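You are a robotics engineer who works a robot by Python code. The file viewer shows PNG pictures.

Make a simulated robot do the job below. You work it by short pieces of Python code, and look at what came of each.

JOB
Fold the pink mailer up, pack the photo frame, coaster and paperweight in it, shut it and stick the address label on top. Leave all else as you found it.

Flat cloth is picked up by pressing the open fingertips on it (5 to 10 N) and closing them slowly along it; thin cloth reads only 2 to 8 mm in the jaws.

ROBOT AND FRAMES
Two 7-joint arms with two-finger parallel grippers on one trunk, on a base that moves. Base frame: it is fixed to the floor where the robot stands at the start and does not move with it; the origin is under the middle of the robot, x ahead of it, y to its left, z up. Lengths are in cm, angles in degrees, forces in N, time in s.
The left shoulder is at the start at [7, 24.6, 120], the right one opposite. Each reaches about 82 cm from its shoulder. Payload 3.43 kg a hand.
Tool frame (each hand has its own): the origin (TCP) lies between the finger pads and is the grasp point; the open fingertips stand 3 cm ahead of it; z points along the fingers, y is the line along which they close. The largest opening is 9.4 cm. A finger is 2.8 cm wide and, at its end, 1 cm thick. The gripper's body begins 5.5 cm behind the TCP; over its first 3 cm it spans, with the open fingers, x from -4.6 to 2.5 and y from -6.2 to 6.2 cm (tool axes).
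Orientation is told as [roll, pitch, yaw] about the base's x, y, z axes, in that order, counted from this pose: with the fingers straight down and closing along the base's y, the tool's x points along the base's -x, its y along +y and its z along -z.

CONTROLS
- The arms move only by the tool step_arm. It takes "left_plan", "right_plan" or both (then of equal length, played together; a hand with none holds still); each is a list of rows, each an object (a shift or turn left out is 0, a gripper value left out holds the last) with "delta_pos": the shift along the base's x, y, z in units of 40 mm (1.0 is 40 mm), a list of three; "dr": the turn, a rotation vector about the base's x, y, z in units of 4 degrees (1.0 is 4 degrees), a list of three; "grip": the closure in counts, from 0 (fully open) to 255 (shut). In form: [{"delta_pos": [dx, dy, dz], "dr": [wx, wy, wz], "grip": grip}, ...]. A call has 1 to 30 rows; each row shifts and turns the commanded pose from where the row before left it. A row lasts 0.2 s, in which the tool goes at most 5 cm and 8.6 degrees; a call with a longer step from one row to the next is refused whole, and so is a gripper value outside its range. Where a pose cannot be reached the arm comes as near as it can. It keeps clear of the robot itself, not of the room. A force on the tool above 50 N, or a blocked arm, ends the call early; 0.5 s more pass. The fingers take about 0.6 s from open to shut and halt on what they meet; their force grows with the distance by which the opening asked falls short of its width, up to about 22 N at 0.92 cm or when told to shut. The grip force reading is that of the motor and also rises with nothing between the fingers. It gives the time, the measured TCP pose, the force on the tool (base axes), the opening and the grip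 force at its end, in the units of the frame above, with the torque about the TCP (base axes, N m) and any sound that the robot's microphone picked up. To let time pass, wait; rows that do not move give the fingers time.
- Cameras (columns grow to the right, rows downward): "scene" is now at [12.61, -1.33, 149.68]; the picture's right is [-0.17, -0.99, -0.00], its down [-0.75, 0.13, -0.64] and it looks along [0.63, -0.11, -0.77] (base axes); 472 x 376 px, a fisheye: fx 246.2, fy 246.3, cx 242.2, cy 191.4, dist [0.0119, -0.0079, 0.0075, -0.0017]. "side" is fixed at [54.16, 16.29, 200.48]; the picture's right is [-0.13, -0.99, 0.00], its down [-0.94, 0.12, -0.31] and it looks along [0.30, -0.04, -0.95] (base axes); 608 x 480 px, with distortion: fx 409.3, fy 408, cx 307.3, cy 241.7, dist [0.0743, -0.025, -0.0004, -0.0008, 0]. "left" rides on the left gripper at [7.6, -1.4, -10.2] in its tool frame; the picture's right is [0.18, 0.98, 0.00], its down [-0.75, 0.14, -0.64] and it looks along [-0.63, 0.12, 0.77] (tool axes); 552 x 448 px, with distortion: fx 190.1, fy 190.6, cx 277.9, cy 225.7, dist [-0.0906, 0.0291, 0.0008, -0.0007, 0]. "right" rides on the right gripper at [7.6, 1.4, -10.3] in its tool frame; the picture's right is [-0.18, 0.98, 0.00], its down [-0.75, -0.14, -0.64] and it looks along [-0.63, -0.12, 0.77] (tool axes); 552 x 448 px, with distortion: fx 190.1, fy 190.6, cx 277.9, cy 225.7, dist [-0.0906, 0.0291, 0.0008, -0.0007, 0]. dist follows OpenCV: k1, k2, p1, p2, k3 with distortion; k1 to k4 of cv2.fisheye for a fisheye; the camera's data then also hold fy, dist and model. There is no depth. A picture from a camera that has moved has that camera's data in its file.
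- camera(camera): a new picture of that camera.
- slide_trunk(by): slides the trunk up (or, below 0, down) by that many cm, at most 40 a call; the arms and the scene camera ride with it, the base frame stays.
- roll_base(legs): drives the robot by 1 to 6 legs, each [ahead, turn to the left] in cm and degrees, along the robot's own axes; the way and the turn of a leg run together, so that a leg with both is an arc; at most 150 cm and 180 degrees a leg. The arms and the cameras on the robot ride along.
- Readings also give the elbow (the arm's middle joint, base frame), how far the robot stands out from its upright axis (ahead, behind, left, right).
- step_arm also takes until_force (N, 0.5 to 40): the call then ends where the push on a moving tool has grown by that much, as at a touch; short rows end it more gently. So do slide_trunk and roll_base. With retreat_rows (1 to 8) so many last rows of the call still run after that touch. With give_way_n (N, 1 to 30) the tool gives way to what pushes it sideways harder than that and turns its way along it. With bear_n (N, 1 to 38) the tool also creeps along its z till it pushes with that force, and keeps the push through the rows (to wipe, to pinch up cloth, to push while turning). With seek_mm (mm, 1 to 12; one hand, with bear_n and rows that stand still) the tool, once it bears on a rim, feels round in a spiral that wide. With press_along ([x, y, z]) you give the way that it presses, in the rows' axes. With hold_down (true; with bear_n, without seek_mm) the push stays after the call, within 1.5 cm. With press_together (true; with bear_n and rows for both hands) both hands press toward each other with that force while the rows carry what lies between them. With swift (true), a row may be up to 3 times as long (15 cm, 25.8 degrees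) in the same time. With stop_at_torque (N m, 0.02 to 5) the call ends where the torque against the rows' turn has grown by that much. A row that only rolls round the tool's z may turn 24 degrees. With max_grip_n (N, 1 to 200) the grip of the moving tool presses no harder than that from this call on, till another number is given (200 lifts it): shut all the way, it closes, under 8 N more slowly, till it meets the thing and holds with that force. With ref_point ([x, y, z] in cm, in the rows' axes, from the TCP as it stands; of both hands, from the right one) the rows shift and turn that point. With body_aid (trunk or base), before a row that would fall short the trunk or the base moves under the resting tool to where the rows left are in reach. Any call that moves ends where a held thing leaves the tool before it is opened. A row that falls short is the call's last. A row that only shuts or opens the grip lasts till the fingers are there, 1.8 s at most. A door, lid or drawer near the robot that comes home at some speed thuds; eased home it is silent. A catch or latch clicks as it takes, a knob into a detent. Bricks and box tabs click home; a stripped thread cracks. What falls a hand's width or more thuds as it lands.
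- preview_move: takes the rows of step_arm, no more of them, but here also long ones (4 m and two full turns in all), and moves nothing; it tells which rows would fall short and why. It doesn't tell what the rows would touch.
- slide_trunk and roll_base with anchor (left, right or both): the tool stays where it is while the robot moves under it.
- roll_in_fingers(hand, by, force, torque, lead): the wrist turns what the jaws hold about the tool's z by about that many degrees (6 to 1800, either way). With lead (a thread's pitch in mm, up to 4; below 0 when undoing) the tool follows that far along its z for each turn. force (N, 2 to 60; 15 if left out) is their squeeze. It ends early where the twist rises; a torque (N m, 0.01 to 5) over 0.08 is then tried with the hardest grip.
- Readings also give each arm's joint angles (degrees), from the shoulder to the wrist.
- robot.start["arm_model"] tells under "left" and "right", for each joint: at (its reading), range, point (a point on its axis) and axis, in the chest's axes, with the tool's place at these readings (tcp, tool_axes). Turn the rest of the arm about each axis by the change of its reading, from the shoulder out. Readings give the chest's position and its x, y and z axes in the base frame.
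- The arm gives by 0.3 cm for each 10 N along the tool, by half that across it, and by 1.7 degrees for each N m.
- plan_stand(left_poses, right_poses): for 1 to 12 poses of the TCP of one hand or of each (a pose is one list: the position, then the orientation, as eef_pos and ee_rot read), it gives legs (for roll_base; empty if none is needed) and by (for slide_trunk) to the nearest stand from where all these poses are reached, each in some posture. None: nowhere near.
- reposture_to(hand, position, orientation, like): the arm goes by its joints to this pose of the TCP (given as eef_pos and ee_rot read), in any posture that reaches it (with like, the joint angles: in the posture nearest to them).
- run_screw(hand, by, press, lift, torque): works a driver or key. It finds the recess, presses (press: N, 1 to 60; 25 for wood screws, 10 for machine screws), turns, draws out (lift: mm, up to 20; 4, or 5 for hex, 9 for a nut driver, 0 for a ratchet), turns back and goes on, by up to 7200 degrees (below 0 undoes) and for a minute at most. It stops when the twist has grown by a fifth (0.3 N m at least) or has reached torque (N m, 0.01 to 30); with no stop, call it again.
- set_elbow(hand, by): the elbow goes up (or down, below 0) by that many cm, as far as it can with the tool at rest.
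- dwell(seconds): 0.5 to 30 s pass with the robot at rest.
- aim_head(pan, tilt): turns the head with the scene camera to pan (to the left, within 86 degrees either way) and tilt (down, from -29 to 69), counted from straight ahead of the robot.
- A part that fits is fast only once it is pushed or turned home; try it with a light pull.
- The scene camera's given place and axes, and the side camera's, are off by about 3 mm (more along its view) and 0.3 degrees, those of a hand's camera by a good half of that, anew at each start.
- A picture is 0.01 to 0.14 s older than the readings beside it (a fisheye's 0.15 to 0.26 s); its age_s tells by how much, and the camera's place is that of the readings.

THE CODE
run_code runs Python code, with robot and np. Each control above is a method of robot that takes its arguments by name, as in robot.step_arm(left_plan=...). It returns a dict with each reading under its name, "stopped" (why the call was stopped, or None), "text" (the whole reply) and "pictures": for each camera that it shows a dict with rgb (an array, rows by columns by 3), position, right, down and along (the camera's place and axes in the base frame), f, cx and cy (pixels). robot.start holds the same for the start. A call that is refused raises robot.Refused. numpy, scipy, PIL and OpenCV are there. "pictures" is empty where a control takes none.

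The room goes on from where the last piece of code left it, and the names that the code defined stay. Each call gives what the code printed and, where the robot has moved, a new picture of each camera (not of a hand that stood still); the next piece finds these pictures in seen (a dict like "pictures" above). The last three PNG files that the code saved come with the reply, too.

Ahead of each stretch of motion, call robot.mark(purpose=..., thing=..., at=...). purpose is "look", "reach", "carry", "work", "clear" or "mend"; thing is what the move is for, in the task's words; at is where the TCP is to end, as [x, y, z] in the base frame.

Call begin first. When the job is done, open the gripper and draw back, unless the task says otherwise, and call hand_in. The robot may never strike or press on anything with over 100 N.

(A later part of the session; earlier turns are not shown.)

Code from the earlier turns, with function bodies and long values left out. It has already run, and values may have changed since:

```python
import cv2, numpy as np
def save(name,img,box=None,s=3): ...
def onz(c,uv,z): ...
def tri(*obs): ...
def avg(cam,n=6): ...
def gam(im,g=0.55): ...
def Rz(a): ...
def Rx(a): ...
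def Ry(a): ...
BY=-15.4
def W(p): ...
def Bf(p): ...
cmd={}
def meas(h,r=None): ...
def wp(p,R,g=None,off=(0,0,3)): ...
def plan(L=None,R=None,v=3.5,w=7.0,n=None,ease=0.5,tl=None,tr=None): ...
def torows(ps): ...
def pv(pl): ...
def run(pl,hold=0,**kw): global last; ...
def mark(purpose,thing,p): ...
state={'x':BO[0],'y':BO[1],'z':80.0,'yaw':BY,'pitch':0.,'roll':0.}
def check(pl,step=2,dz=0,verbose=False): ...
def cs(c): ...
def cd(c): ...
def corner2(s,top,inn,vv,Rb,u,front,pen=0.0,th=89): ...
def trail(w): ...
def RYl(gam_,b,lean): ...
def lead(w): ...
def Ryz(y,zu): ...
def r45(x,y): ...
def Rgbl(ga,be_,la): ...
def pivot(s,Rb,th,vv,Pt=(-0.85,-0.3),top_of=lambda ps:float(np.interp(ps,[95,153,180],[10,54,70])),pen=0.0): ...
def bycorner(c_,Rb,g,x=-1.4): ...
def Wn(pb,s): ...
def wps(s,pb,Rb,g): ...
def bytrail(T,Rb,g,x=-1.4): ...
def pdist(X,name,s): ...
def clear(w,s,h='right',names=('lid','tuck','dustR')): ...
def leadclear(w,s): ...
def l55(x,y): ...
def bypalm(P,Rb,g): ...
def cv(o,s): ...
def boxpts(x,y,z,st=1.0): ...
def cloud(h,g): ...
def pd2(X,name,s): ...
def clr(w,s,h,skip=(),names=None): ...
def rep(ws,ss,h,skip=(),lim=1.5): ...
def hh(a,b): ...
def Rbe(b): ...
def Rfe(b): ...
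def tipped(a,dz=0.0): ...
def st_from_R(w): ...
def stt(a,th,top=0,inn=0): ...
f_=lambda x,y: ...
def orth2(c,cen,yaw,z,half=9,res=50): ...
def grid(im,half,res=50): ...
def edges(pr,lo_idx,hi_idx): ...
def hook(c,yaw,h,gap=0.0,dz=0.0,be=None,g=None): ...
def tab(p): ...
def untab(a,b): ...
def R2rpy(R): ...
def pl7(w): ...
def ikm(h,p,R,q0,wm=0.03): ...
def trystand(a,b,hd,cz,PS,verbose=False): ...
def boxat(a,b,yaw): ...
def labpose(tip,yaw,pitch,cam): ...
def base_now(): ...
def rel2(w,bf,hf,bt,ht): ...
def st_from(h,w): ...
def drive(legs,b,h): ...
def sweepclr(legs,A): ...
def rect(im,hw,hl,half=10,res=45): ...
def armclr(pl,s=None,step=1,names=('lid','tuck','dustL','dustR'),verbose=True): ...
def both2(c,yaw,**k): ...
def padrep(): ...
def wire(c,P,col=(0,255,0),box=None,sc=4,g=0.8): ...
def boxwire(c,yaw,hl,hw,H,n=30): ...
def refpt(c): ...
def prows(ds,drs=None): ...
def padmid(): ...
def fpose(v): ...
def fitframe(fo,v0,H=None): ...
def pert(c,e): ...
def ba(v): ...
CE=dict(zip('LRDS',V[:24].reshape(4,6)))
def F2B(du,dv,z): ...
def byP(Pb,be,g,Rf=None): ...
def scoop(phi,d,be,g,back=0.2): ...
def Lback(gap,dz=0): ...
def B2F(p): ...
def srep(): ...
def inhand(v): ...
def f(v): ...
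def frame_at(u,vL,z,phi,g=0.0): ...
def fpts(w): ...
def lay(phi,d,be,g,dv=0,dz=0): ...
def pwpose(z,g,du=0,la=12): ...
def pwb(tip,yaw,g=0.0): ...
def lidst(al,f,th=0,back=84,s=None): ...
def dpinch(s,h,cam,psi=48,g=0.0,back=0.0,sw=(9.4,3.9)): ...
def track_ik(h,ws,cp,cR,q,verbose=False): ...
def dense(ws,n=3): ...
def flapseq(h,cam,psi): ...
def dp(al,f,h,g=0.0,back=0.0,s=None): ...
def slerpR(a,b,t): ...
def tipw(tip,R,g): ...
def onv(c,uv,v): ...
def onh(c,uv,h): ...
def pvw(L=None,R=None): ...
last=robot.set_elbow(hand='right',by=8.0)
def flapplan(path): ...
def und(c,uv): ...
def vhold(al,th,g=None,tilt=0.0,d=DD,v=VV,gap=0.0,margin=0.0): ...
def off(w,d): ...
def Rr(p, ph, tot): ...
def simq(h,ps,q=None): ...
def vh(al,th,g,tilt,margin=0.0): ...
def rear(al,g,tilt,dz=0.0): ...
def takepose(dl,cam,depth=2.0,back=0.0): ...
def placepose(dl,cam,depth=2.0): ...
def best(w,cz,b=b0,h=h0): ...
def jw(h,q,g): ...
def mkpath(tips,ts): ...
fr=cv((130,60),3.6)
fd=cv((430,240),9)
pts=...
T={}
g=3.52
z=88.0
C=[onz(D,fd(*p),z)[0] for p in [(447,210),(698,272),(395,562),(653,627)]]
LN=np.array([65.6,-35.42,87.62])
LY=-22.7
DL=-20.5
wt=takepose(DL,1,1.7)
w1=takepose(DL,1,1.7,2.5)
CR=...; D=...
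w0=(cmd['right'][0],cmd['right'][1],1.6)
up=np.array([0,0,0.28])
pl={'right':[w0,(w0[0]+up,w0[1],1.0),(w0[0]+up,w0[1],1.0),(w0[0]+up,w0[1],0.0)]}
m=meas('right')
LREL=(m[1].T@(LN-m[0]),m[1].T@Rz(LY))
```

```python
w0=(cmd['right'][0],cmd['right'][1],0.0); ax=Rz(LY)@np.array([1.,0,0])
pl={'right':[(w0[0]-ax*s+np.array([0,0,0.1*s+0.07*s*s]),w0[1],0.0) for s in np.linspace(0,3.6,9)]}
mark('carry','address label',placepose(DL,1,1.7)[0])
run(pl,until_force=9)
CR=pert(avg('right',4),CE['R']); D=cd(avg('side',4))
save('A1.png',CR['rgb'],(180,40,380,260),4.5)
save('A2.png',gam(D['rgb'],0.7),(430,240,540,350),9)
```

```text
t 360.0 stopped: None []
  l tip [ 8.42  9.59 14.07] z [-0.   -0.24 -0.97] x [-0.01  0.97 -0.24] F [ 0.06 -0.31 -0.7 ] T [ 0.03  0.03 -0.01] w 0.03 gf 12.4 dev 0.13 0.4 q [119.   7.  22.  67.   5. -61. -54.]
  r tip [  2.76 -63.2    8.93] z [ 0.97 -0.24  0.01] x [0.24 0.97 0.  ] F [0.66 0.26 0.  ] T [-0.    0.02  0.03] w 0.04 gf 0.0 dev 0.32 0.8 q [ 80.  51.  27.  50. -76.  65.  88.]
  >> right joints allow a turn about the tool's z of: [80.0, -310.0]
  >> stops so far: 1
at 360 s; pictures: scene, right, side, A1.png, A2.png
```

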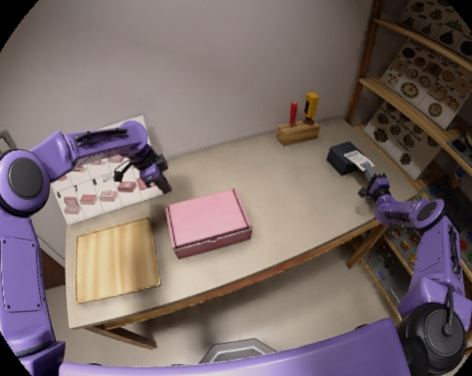

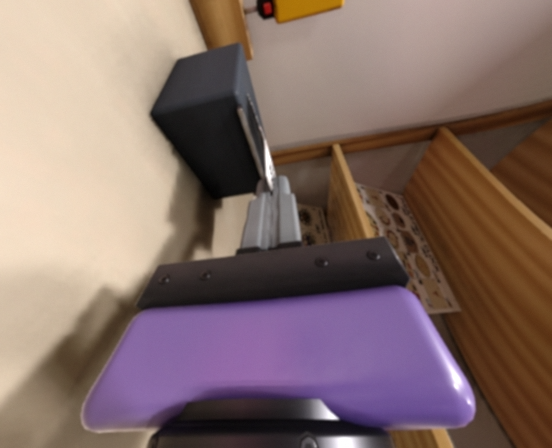

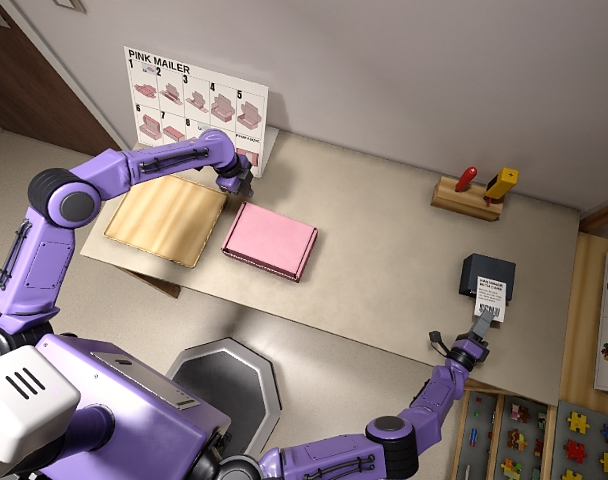

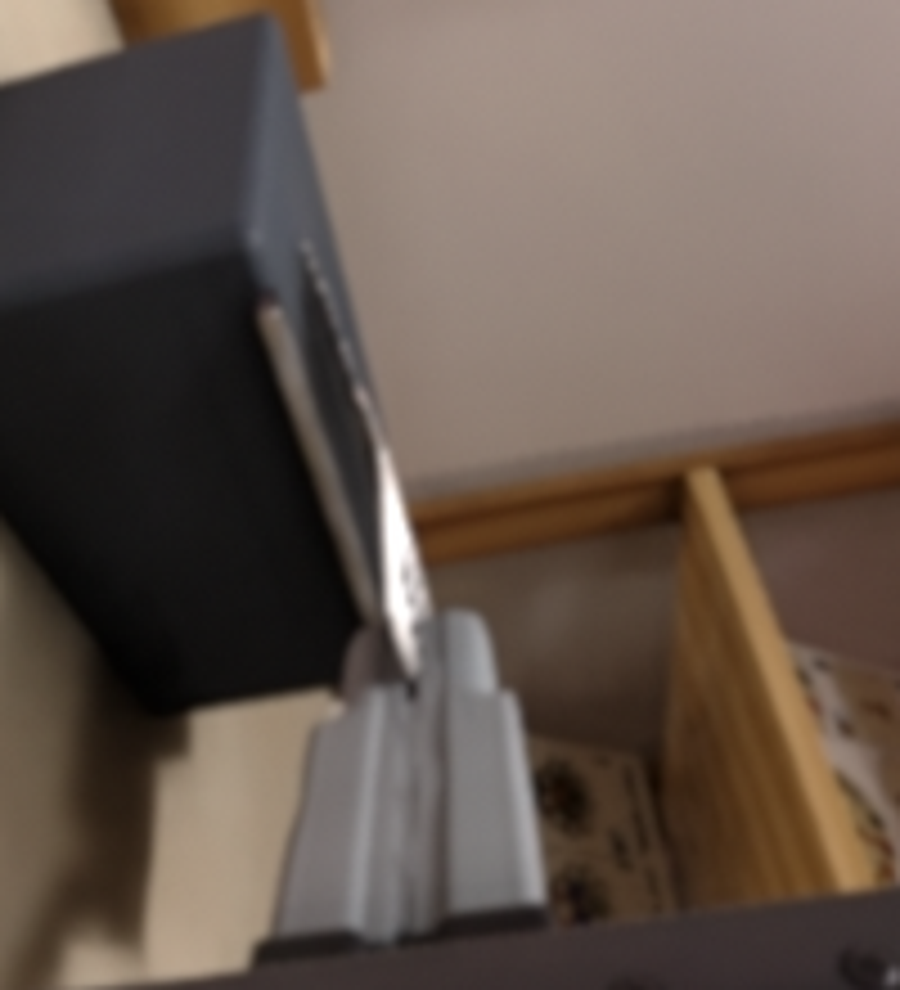

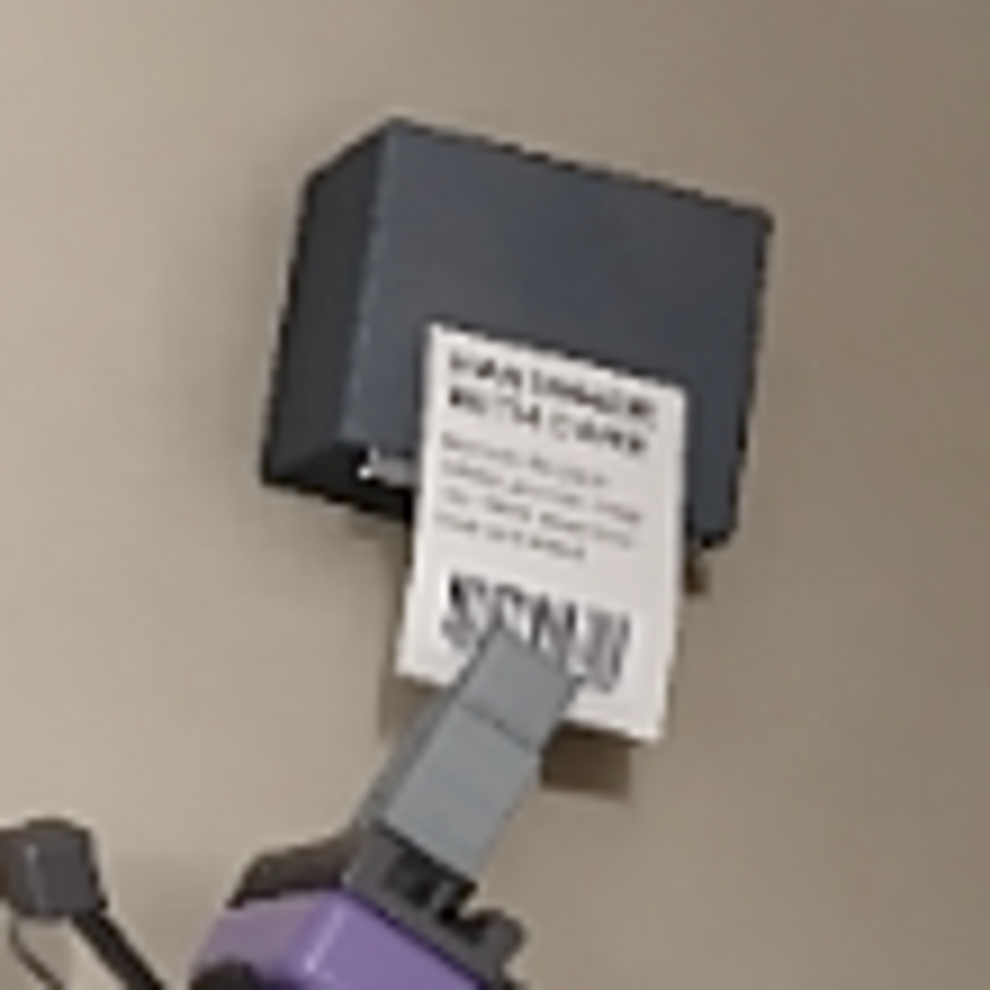

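```python
print(last['text']); print(torows(pl['right'])[-1])
r=robot.camera(camera='right'); print({k:r[k] for k in r if 'finger' in k or 'width' in k}); print(r['text'][:600])
fr=cv((180,40),4.5); fd=cv((430,240),9); m=meas('right')
for k,(a,b) in {'FL':((303,245),(430,325)),'NL':((380,530),(397,675))}.items():
    X,e=tri((CR,fr(*a)),(D,fd(*b))); print(k,X.round(2),np.round(e,1),'in label frame',(LREL[1].T@(m[1].T@(X-m[0])-LREL[0])).round(2))
```

```text
t: 360.0
left_eef_pos: [104.77, 26.55, 96.98]
left_ee_rot: [-0.3, -14.0, -119.1]
left_contact_force: [-0.1, -0.3, -0.7]
left_torque: [0.04, 0.01, -0.01]
left_gripper_width: 0.03
left_finger_force: 12.4
left_joint angles: [119.0, 6.9, 22.4, 66.8, 4.8, -60.9, -53.7]
left_elbow: [90.21, 55.03, 131.01]
right_eef_pos: [61.51, -32.61, 88.89]
right_ee_rot: [90.7, 0.0, -133.5]
right_contact_force: [0.7, -0.1, 0.0]
right_torque: [0.01, 0.02, 0.03]
right_gripper_width: 0.04
right_finger_force: 0.0
right_joint angles: [80.2, 51.1, 27.3, 50.0, -75.7, 64.9, 87.6]
right_elbow: [39.66, 1.81, 113.54]
right joints allow a turn about the tool's z of: [80.0, -310.0]
trunk travel left (down, up): [-77.5, 6.5]
robot x, y, heading: [47.18, 53.75, -37.3]
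stands out: [67.4, 27.2, 33.7, 64.0]
chest position: [47.05, 53.75, 119.49]
chest axes: [[0.7962, -0.605, -0.0001], [0.605, 0.7962, 0.0003], [-0.0001, -0.0003, 1.0]]
head pan, tilt: [-9.9, 50.0]
stops so far: 1
{'delta_pos': [-0.10378553506382815, 0.04341442976148535, 0.06440625000000111], 'dr': [0.0, 0.0, 0.0], 'grip': 255.0}
{}
taken
FL [ 74.   -35.08  87.47] [1.2 0.4] in label frame [11.38  3.66 -1.41]
NL [ 63.96 -30.27  89.1 ] [9.1 2.1] in label frame [0.26 4.17 0.2 ]
at 360 s; pictures: none, as the robot has not moved
```

```python
D=cd(avg('side',6)); S=cs(avg('scene',6)); CL=pert(avg('left',5),CE['L'])
save('A1.png',gam(D['rgb'],0.7),(215,195,330,295),9)
save('A2.png',gam(CL['rgb'],0.7),(90,55,330,275),4.5)
def labat(near,yaw=0.0,pitch=0.0):
    """hand pose that puts the label's near-edge middle at box point near"""
    Rl=Rz(BY+yaw)@Ry(pitch); R=Rl@LREL[1].T; return (W(np.array(near,float))-R@LREL[0],R,0.0)
print(Bf(m[0]+m[1]@LREL[0]))
wsR=[labat((-1.5,-61,13.5),6.5,0),labat((-5,-42,16.5),6,0),labat((-6.5,-18,16),3,0),labat((-5.2,-2.2,14.0),0,0)]
pl=plan(R=wsR,v=3.6); Q,E=simq('right',pl['right']+[labat((-5,-2.2,8.6),0,5),labat((-9,-2.2,9),0,5)]); print(len(pl['right']),E.max(),Q[::3].round(0),Q[-2:].round(0)); check(pl)
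print(pvw(None,pl['right'][1:]+[labat((-5,-2.2,8.6),0,5),labat((-9,-2.2,9),0,5)]))
```

```text
[  1.05 -63.4    8.91]
20 0.0008514056019871096 [[ 81.  51.  27.  51. -76.  64.  88.]
 [101.  67.  25.  77. -79.  61.  71.]
 [110.  76.  25. 102. -72.  64.  45.]
 [104.  67.  30. 119. -65.  87.  21.]
 [ 92.  46.  41. 123. -66. 118.  -1.]
 [ 85.  23.  50. 116. -68. 141. -19.]
 [ 80.   7.  55. 102. -67. 149. -26.]
 [ 75.   0.  51.  99. -66. 154. -26.]] [[ 70.   4.  58.  92. -61. 138. -20.]
 [ 75.   0.  51.  99. -66. 154. -26.]]
right ikerr 0.0 q [ 78.   3.  56.  98. -66. 149. -27.] q4 51.0 123.0 {'table': 2.7, 'disp': 4.7}
every row is in reach
at 360 s; pictures: scene, side, A1.png, A2.png
```

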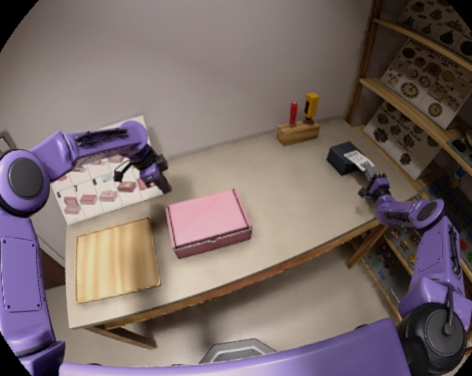

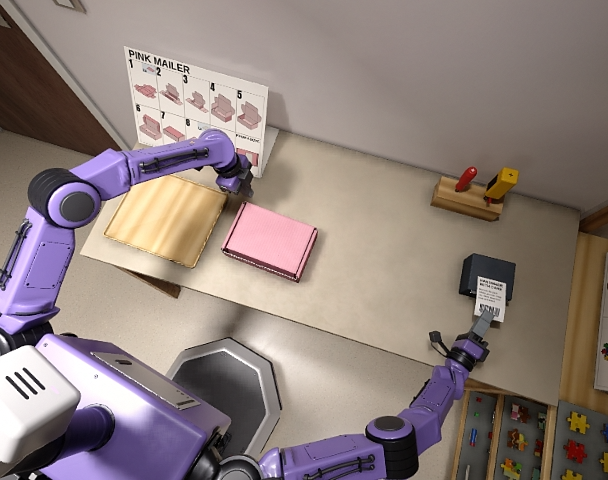

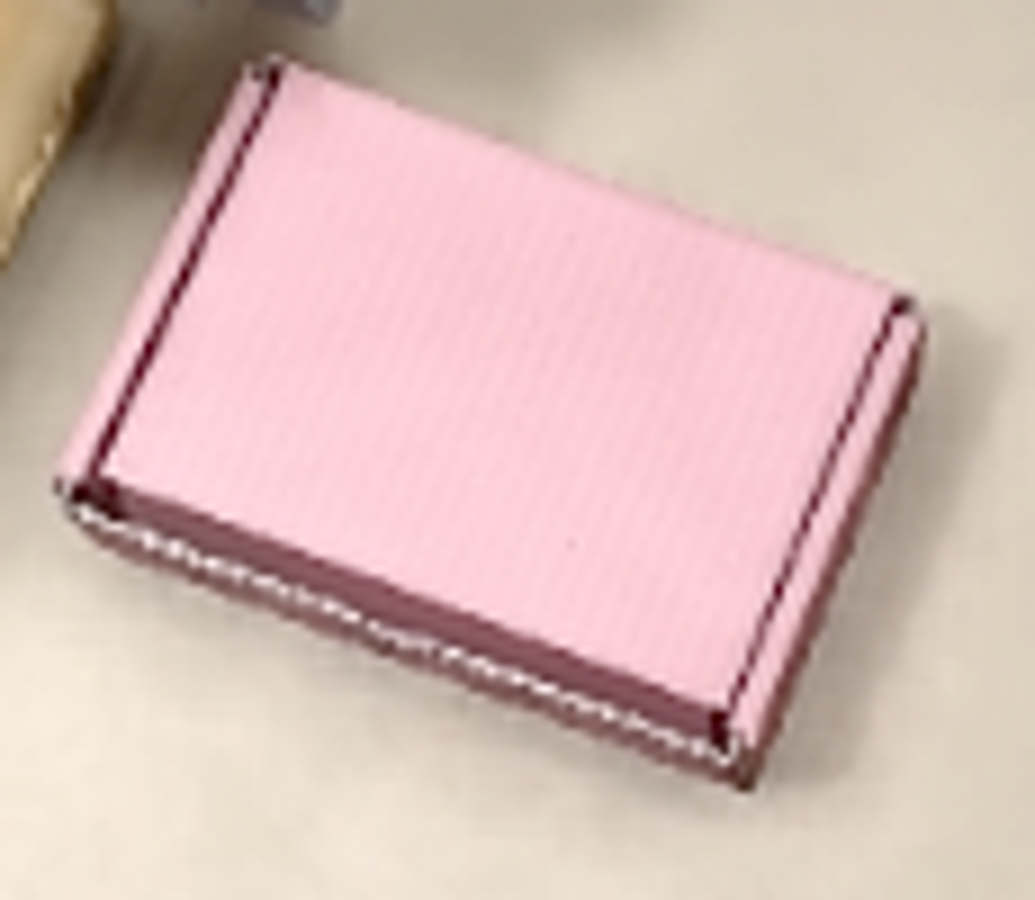

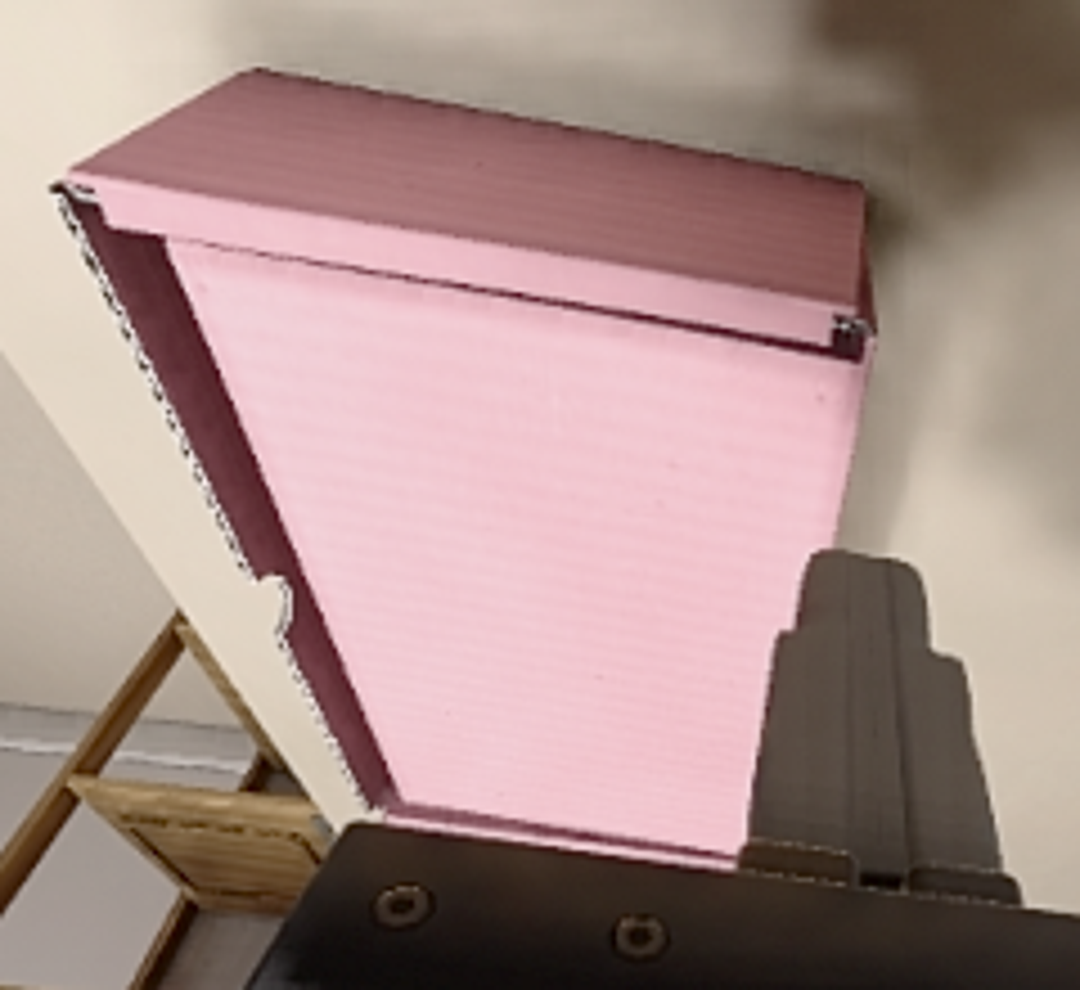

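```python
fd=cv((215,195),9); fl=cv((90,55),4.5)
Cd=np.array([onh(D,fd(*p),7.3) for p in [(104,475),(727,712),(283,62),(897,292)]]); print(Cd.round(2),Cd.mean(0))
Cl=np.array([onh(CL,fl(*p),7.3) for p in [(163,235),(400,800),(865,362)]]); print(Cl.round(2))
wsR=[labat((-1.5,-61,13.5),6.5,0),labat((-5,-42,16.5),6,2),labat((-6.2,-18,16),3,4),labat((-5.0,-2.2,14.0),0,5)]
pl=plan(R=wsR,v=3.6)
if pv(pl):
    mark('carry','address label',labat((-5,-2.2,8.6),0,5)[0]); run(pl)
    CR=pert(avg('right',4),CE['R']); D=cd(avg('side',4)); CL=pert(avg('left',4),CE['L']); S=cs(avg('scene',4))
    save('A1.png',CR['rgb'],(150,20,400,270),4)
    save('A2.png',gam(D['rgb'],0.9),(215,195,330,295),9)
    save('A3.png',CL['rgb'],(90,55,330,275),4.5)
```

```text
[[ -6.99  10.41   7.3 ]
 [ -6.71 -11.06   7.3 ]
 [  8.27  11.11   7.3 ]
 [  8.4  -10.81   7.3 ]] [ 0.74 -0.09  7.3 ]
[[ -6.47  11.11   7.3 ]
 [ -6.3  -10.09   7.3 ]
 [  8.32  11.11   7.3 ]]
preview(19 rows): every row is in reach
t 364.4 stopped: None []
  l tip [ 8.42  9.6  14.09] z [-0.   -0.24 -0.97] x [-0.01  0.97 -0.24] F [-0.2   0.35 -0.1 ] T [0.05 0.02 0.  ] w 0.03 gf 11.6 dev 0.15 0.4 q [119.   7.  22.  67.   5. -61. -54.]
  r tip [-3.27 -2.41 13.55] z [ 0.93 -0.36 -0.05] x [ 0.35  0.93 -0.03] F [-0.11 -0.41 -0.6 ] T [ 0.04 -0.    0.01] w 0.01 gf 22.4 dev 0.42 0.9 q [ 81.   4.  56. 100. -58. 146. -24.]
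  >> right joints allow a turn about the tool's z of: [210.0, -160.0]
  >> stops so far: 1
at 364 s; pictures: scene, right, side, A1.png, A2.png, A3.png
```

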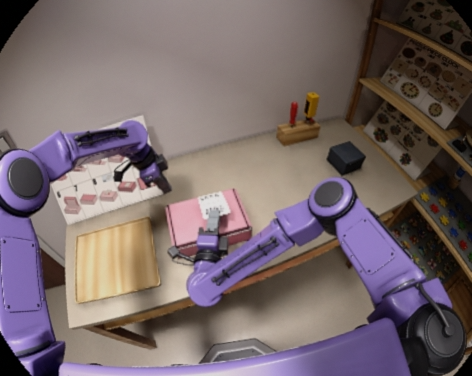

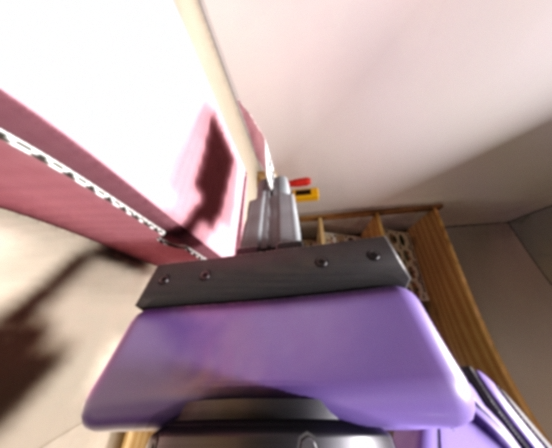

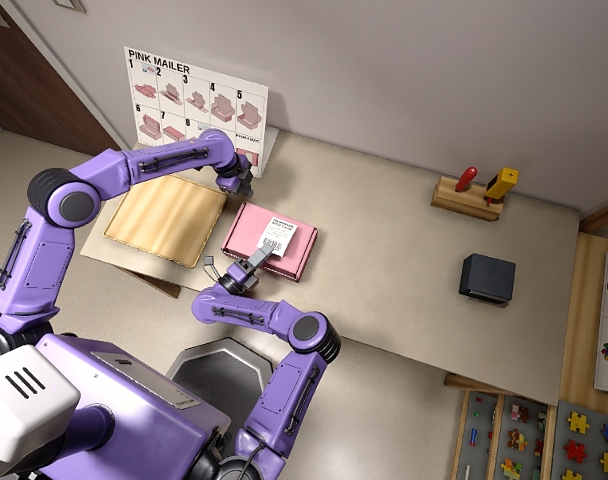

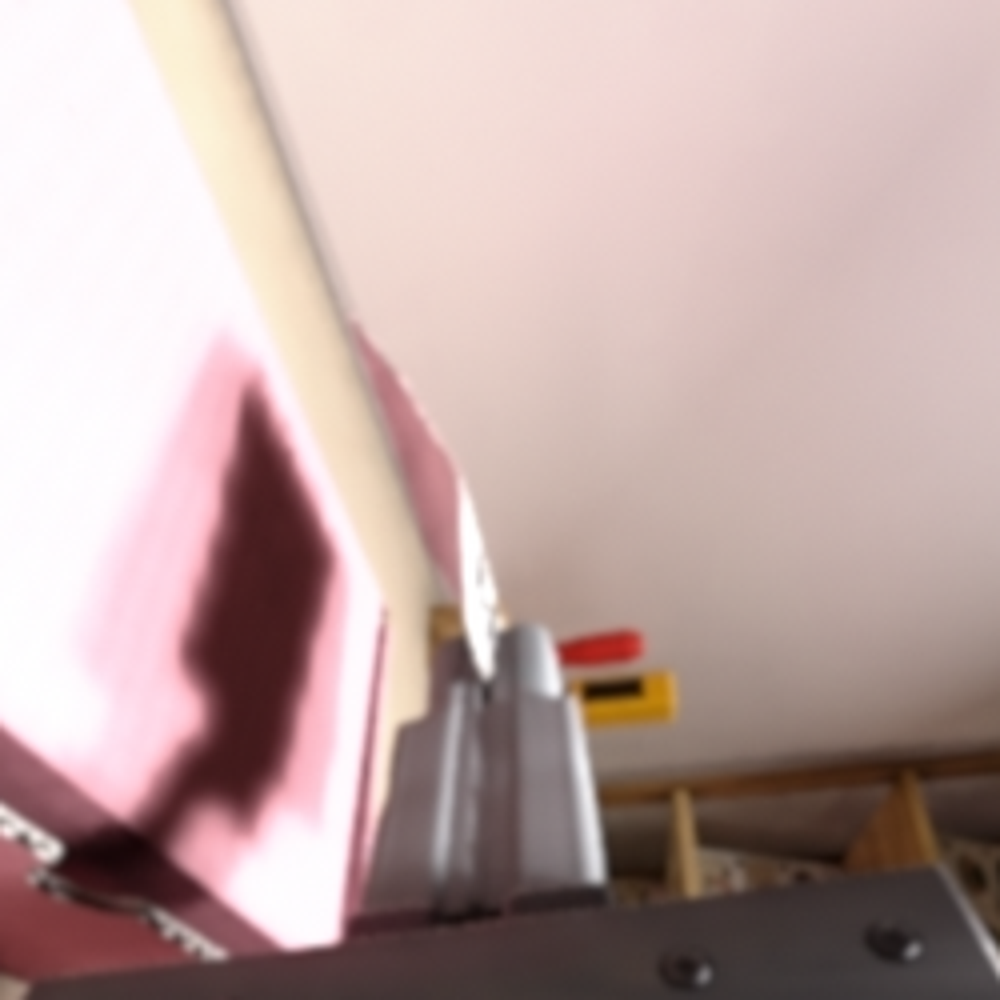

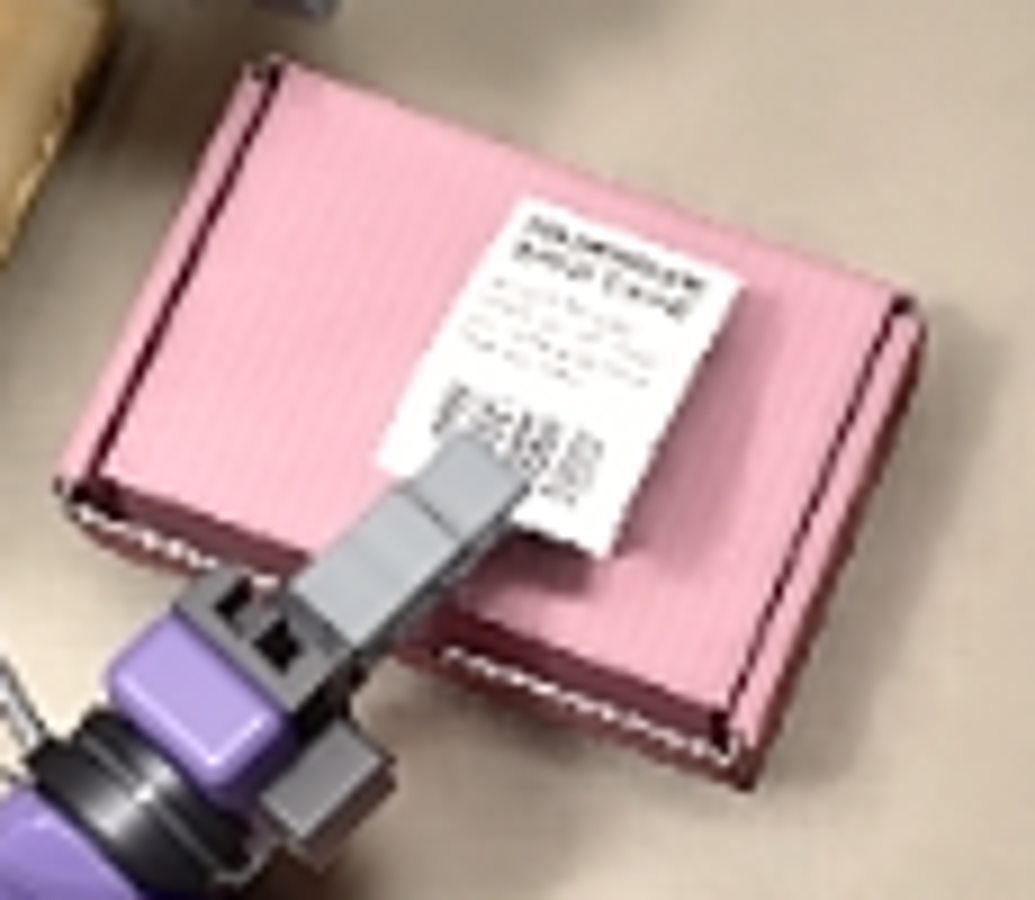

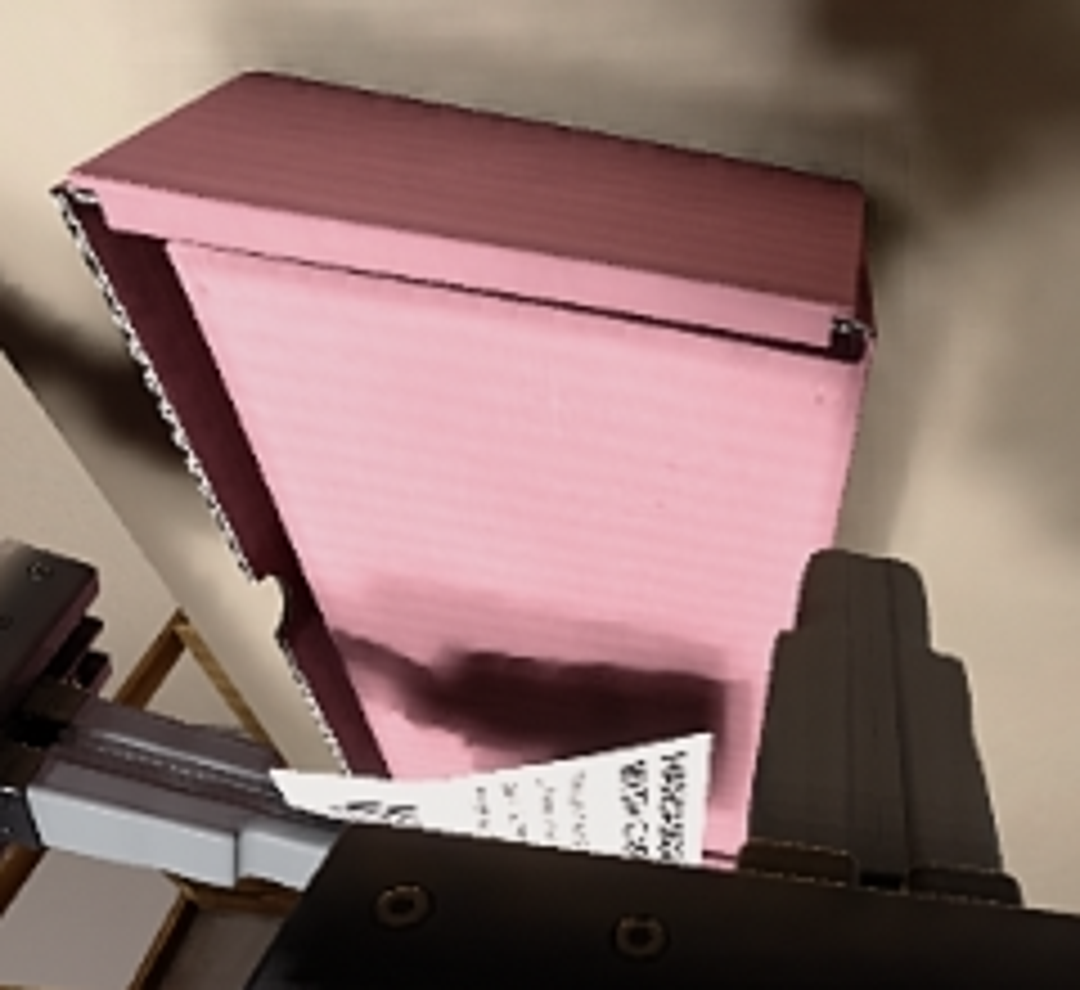

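```python
fr=cv((150,20),4)
X,e=tri((CR,fr(353,320)),(D,fd(522,197)),(CL,fl(710,733))); FLp=Bf(X); print('FL',FLp.round(2),np.round(e,1))
X,e=tri((D,fd(378,462)),(CL,fl(272,772))); NLp=Bf(X); print('NL',NLp.round(2),np.round(e,1))
Cq=np.array([onh(D,fd(522,197),FLp[2]),onh(D,fd(745,281),FLp[2]),onh(D,fd(378,462),NLp[2]),onh(D,fd(607,560),NLp[2])]); print(Cq.round(2))
ax=(Cq[0]+Cq[1]-Cq[2]-Cq[3])/2; print('yaw label',np.degrees(np.arctan2(ax[1],ax[0])), np.degrees(np.arctan2(*(Cq[1]-Cq[0]+Cq[3]-Cq[2])[[0,1]]*[1,-1])))
al=(Cd[2]+Cd[3]-Cd[0]-Cd[1])/2; print('yaw lid',np.degrees(np.arctan2(al[1],al[0])),np.degrees(np.arctan2(*(Cd[1]-Cd[0]+Cd[3]-Cd[2])[[0,1]]*[1,-1])))
m=meas('right'); print('predicted near mid',Bf(m[0]+m[1]@LREL[0]),'seen',(Cq[2]+Cq[3])/2, (Rz(BY).T@m[1]@LREL[1]).round(3))
```

```text
FL [ 5.87  1.08 10.56] [2.6 0.4 1.8]
NL [-4.82  1.04 13.59] [0.  0.1]
[[ 5.76  1.12 10.56]
 [ 5.8  -6.57 10.56]
 [-4.81  1.04 13.59]
 [-5.05 -6.61 13.59]]
yaw label 0.30861547662012495 -0.7477126698887899
yaw lid 1.786496244748849 0.5348981788259163
predicted near mid [-5.   -2.41 13.66] seen [-4.93 -2.79 13.59] [[ 1.    0.01  0.07]
 [-0.01  1.    0.  ]
 [-0.07 -0.01  1.  ]]
at 364 s; pictures: none, as the robot has not moved
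```

```python
YV=-1.85; YW=1.2
wsR=[labat((-4.5,YV,11.6),YW,5),labat((-4.55,YV,10.4),YW,5),labat((-4.95,YV,9.25),YW,5.5)]
RP=Rgbl(90-YW,0,0); print(RP.T)
wsL=[wp((6.5,4,13.8),Rgbl(90,0,7),0.0),wp((4.6,-2.1,10.5),RP,0.0)]
pl=plan(L=wsL,R=wsR,n=10,tr=[0.4,0.65,1.0],tl=[0.5,1.0])
print([round(float(hh(a,b)),1) for a,b in zip(pl['left'],pl['right'])]); rep(pl['right'][-2:],state,'right',lim=1.5); check(pl)
if pv(pl):
    run(pl)
    m=meas('right'); print('near mid',Bf(m[0]+m[1]@LREL[0]))
    CR=pert(avg('right',4),CE['R']); D=cd(avg('side',4)); CL=pert(avg('left',4),CE['L']); S=cs(avg('scene',4))
    save('A1.png',CR['rgb'],(150,20,400,270),4)
    save('A2.png',gam(S['rgb'],0.9),(160,170,265,270),10)
    save('A3.png',CL['rgb'],(90,25,400,275),3.5)
```

```text
[[-0.02  1.    0.  ]
 [ 1.    0.02  0.  ]
 [ 0.    0.   -1.  ]]
[15.4, 14.8, 13.8, 12.6, 11.4, 10.2, 9.1, 8.1, 7.4, 7.0, 6.8]
  tip [-3.1 -1.8  9.3] g 0.0 {'F:front': 1.0, 'F:lid': 0.7, 'F:tuck': 0.8}
  tip [-3.2 -1.8  9.1] g 0.0 {'F:front': 0.8, 'F:lid': 0.5, 'F:tuck': 0.6}
left ikerr 0.0 q [111. -17.  19.  51.   6. -71. -31.] q4 51.0 67.0 {}
right ikerr 0.0 q [ 73.   3.  56.  94. -57. 138. -18.] q4 94.0 101.0 {'table': 4.3}
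preview(10 rows): every row is in reach
t 366.8 stopped: None []
  l tip [ 4.53 -2.12 10.43] z [-0.01 -0.   -1.  ] x [-0.03  1.    0.  ] F [ 0.21  0.23 -0.6 ] T [0.02 0.   0.01] w 0.03 gf 12.9 dev 0.09 0.5 q [110. -16.  21.  50.   4. -72. -30.]
  r tip [-3.21 -1.86  9.08] z [ 0.94 -0.33 -0.06] x [ 0.33  0.94 -0.04] F [ 0.77  0.67 -0.3 ] T [ 0.   -0.02  0.02] w 0.01 gf 21.7 dev 0.08 0.9 q [ 74.   2.  54.  93. -58. 139. -18.]
  >> left joints allow a turn about the tool's z of: [160.0, -70.0]
  >> right joints allow a turn about the tool's z of: [200.0, -190.0]
  >> stops so far: 1
near mid [-4.94 -1.9   9.21]
at 367 s; pictures: scene, right, left, side, A1.png, A2.png, A3.png
```

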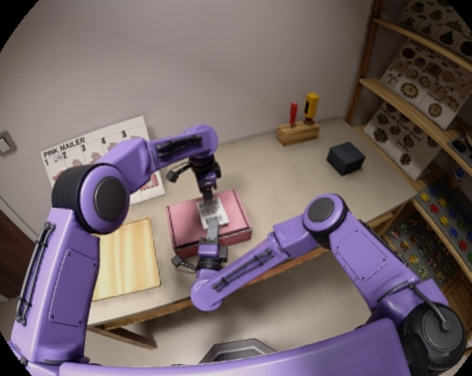

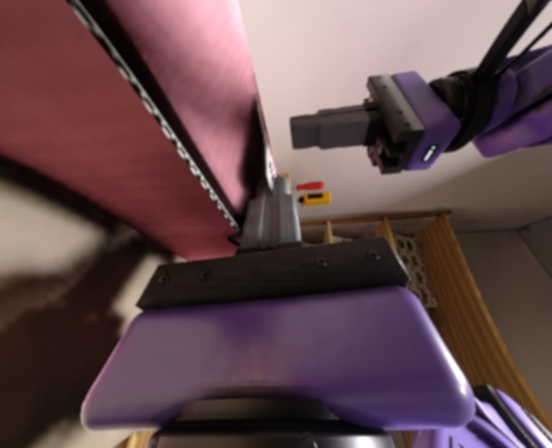

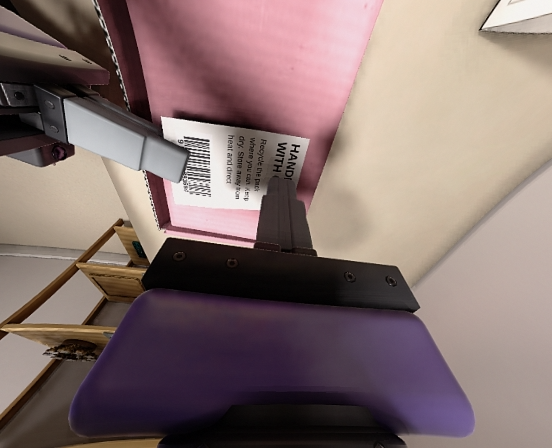

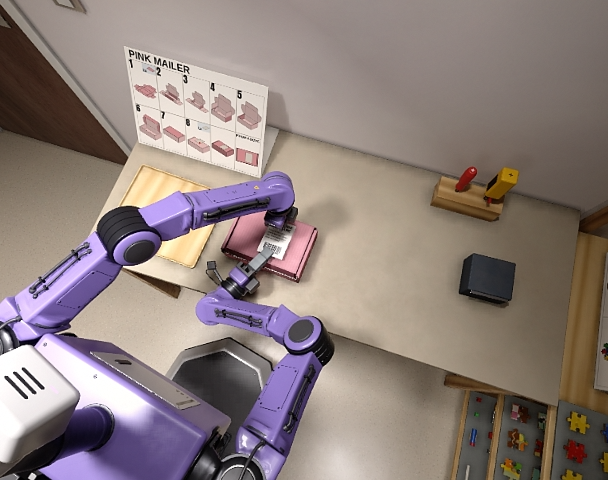

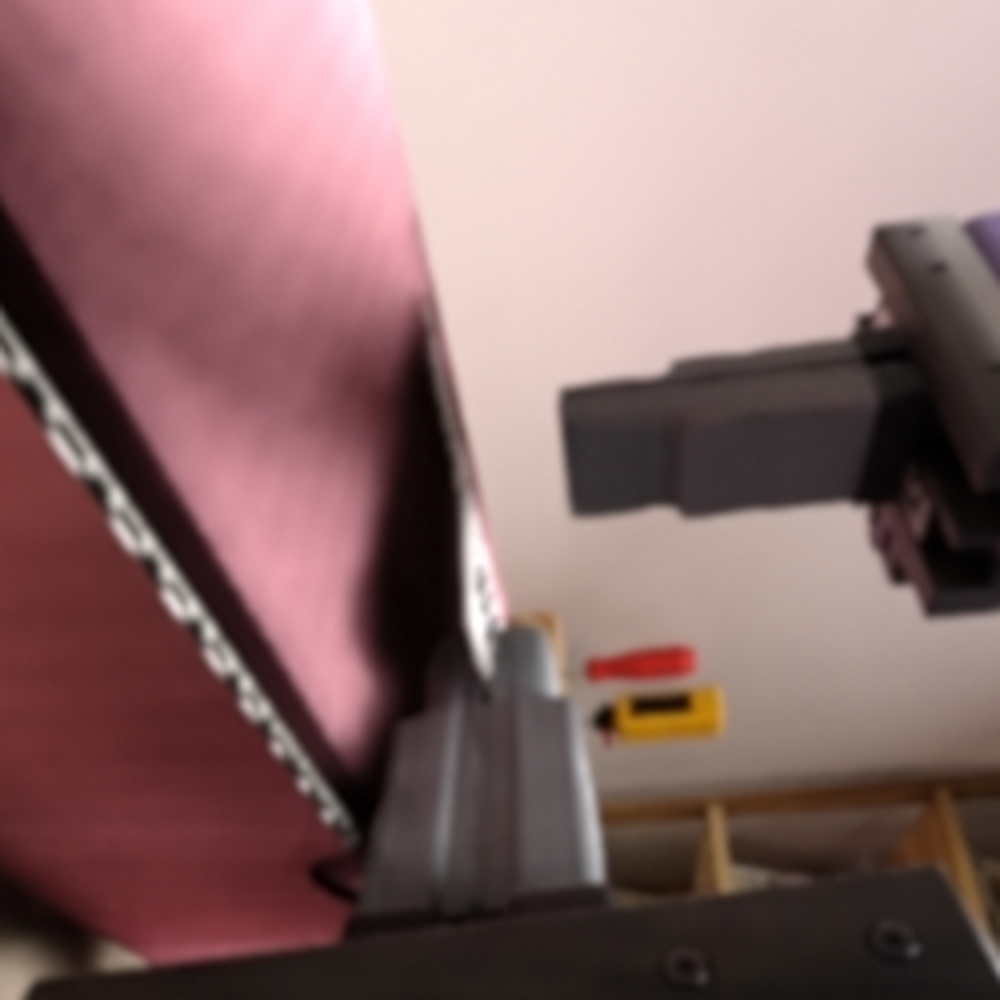

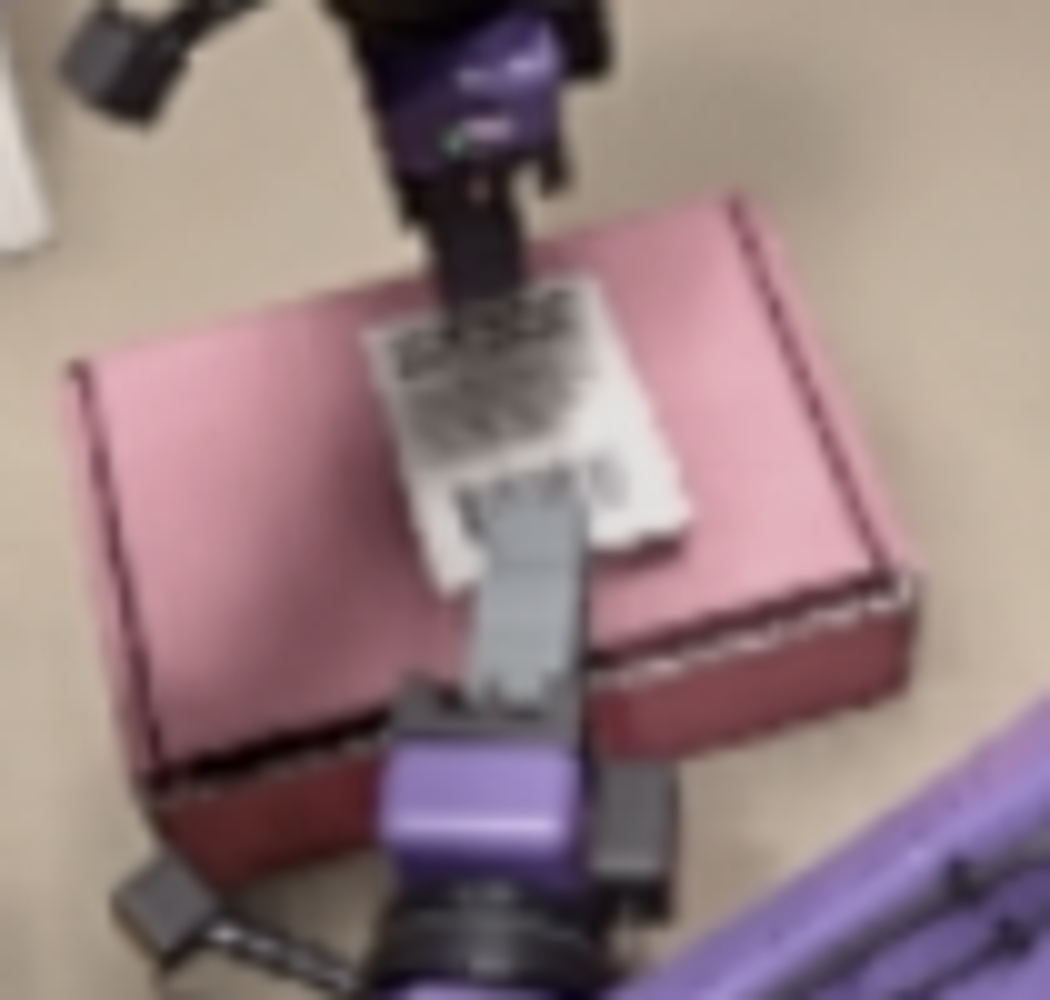

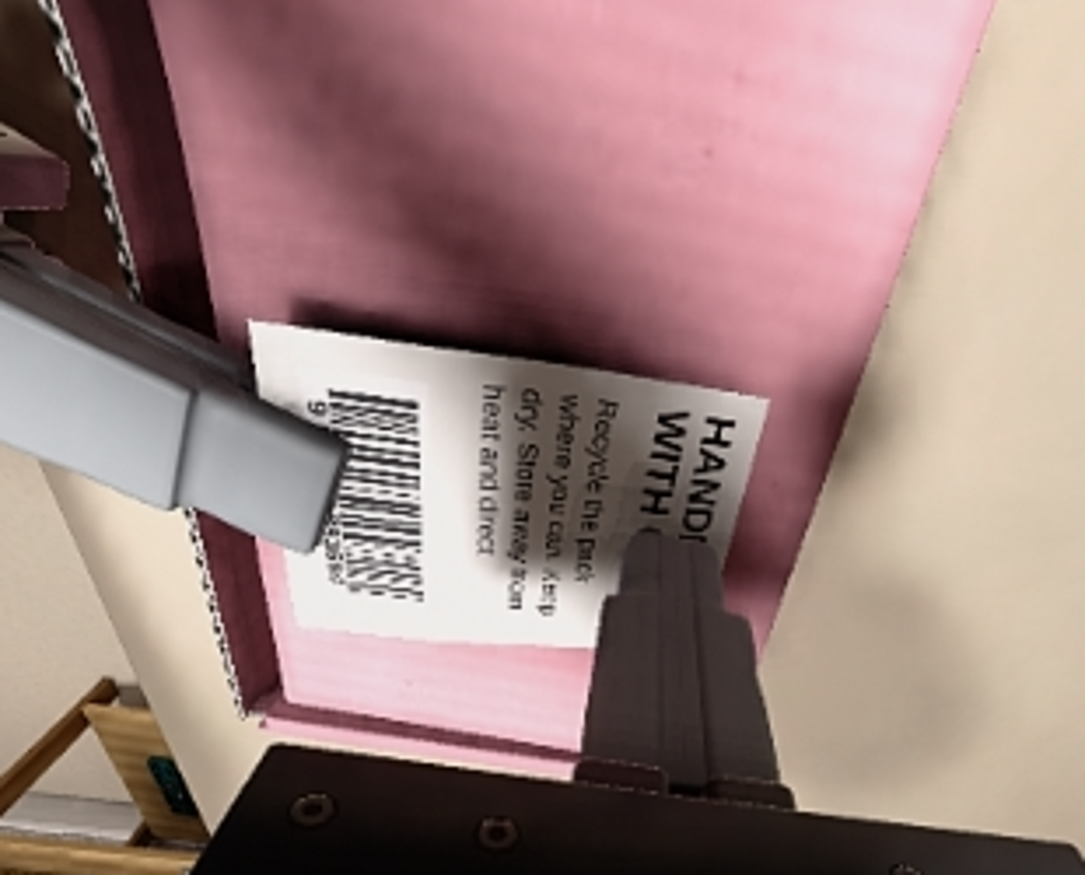

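```python
fl=cv((90,25),3.5)
print('FL',onh(CL,fl(770,401),7.4),'NL',onh(CL,fl(249,321),9.2),'NR',onh(CL,fl(300,628),9.2),'lid FR',onh(CL,fl(286,700),7.3),'lid front',onh(CL,fl(152,0),7.3),'lid back',onh(CL,fl(997,0),7.3),onh(CL,fl(765,650),7.3))
pl=plan(L=[wp((4.7,-2.15,8.3),RP,0.0)],R=[labat((-4.88,YV,8.9),YW,6.5)],n=4)
mark('work','address label',wp((4.7,-2.15,7.3),RP)[0])
if run(pl):
    pl=plan(L=[wp((4.7,-2.15,6.9),RP,0.0)],n=7,ease=0)
    run(pl,until_force=7)
    CL=pert(avg('left',4),CE['L']); CR=pert(avg('right',4),CE['R'])
    save('A1.png',CR['rgb'],(150,20,400,270),4)
    save('A3.png',CL['rgb'],(90,25,400,275),3.5)
```

```text
FL [6.63 2.06 7.4 ] NL [-4.6  1.9  9.2] NR [-4.42 -5.7   9.2 ] lid FR [ -6.24 -10.3    7.3 ] lid front [-6.39  6.44  7.3 ] lid back [8.54 9.68 7.3 ] [ 8.76 -5.03  7.3 ]
t 367.9 stopped: None []
  l tip [ 4.77 -2.22  8.15] z [-0.01 -0.   -1.  ] x [-0.03  1.   -0.  ] F [ 0.11 -0.4  -0.5 ] T [-0.04  0.01 -0.01] w 0.03 gf 12.2 dev 0.19 0.4 q [106. -16.  23.  48.  -1. -71. -29.]
  r tip [-3.28 -2.02  8.51] z [ 0.94 -0.33 -0.08] x [ 0.33  0.94 -0.04] F [ 0.19  0.68 -0.5 ] T [-0.02  0.02 -0.03] w 0.01 gf 21.7 dev 0.35 0.8 q [ 73.   2.  55.  93. -56. 137. -17.]
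  >> left joints allow a turn about the tool's z of: [160.0, -90.0]
  >> right joints allow a turn about the tool's z of: [200.0, -190.0]
  >> stops so far: 1
t 369.9 stopped: stopped in row 7 (left hand): the force on the tool changed by as much as was asked; the commanded pose now lies on the row's line, as far along as the tool got []
  l tip [ 4.8  -2.22  7.47] z [-0.01 -0.   -1.  ] x [-0.03  1.   -0.  ] F [-0.69  0.41  0.8 ] T [-0.05 -0.02 -0.04] w 0.03 gf 12.3 dev 0.59 0.4 q [105. -16.  22.  47.  -1. -70. -30.]
  r tip [-3.26 -2.03  8.55] z [ 0.94 -0.33 -0.08] x [ 0.33  0.94 -0.04] F [ 1.71 -0.18  0.5 ] T [ 0.04 -0.01  0.03] w 0.01 gf 22.3 dev 0.32 0.8 q [ 73.   2.  55.  93. -56. 137. -17.]
  >> left joints allow a turn about the tool's z of: [160.0, -80.0]
  >> stops so far: 1
  >> stopped in row 7 (left hand): the force on the tool changed by as much as was asked; the commanded pose now lies on the row's line, as far along as the tool got
at 370 s; pictures: scene, right, left, side, A1.png, A3.png
```

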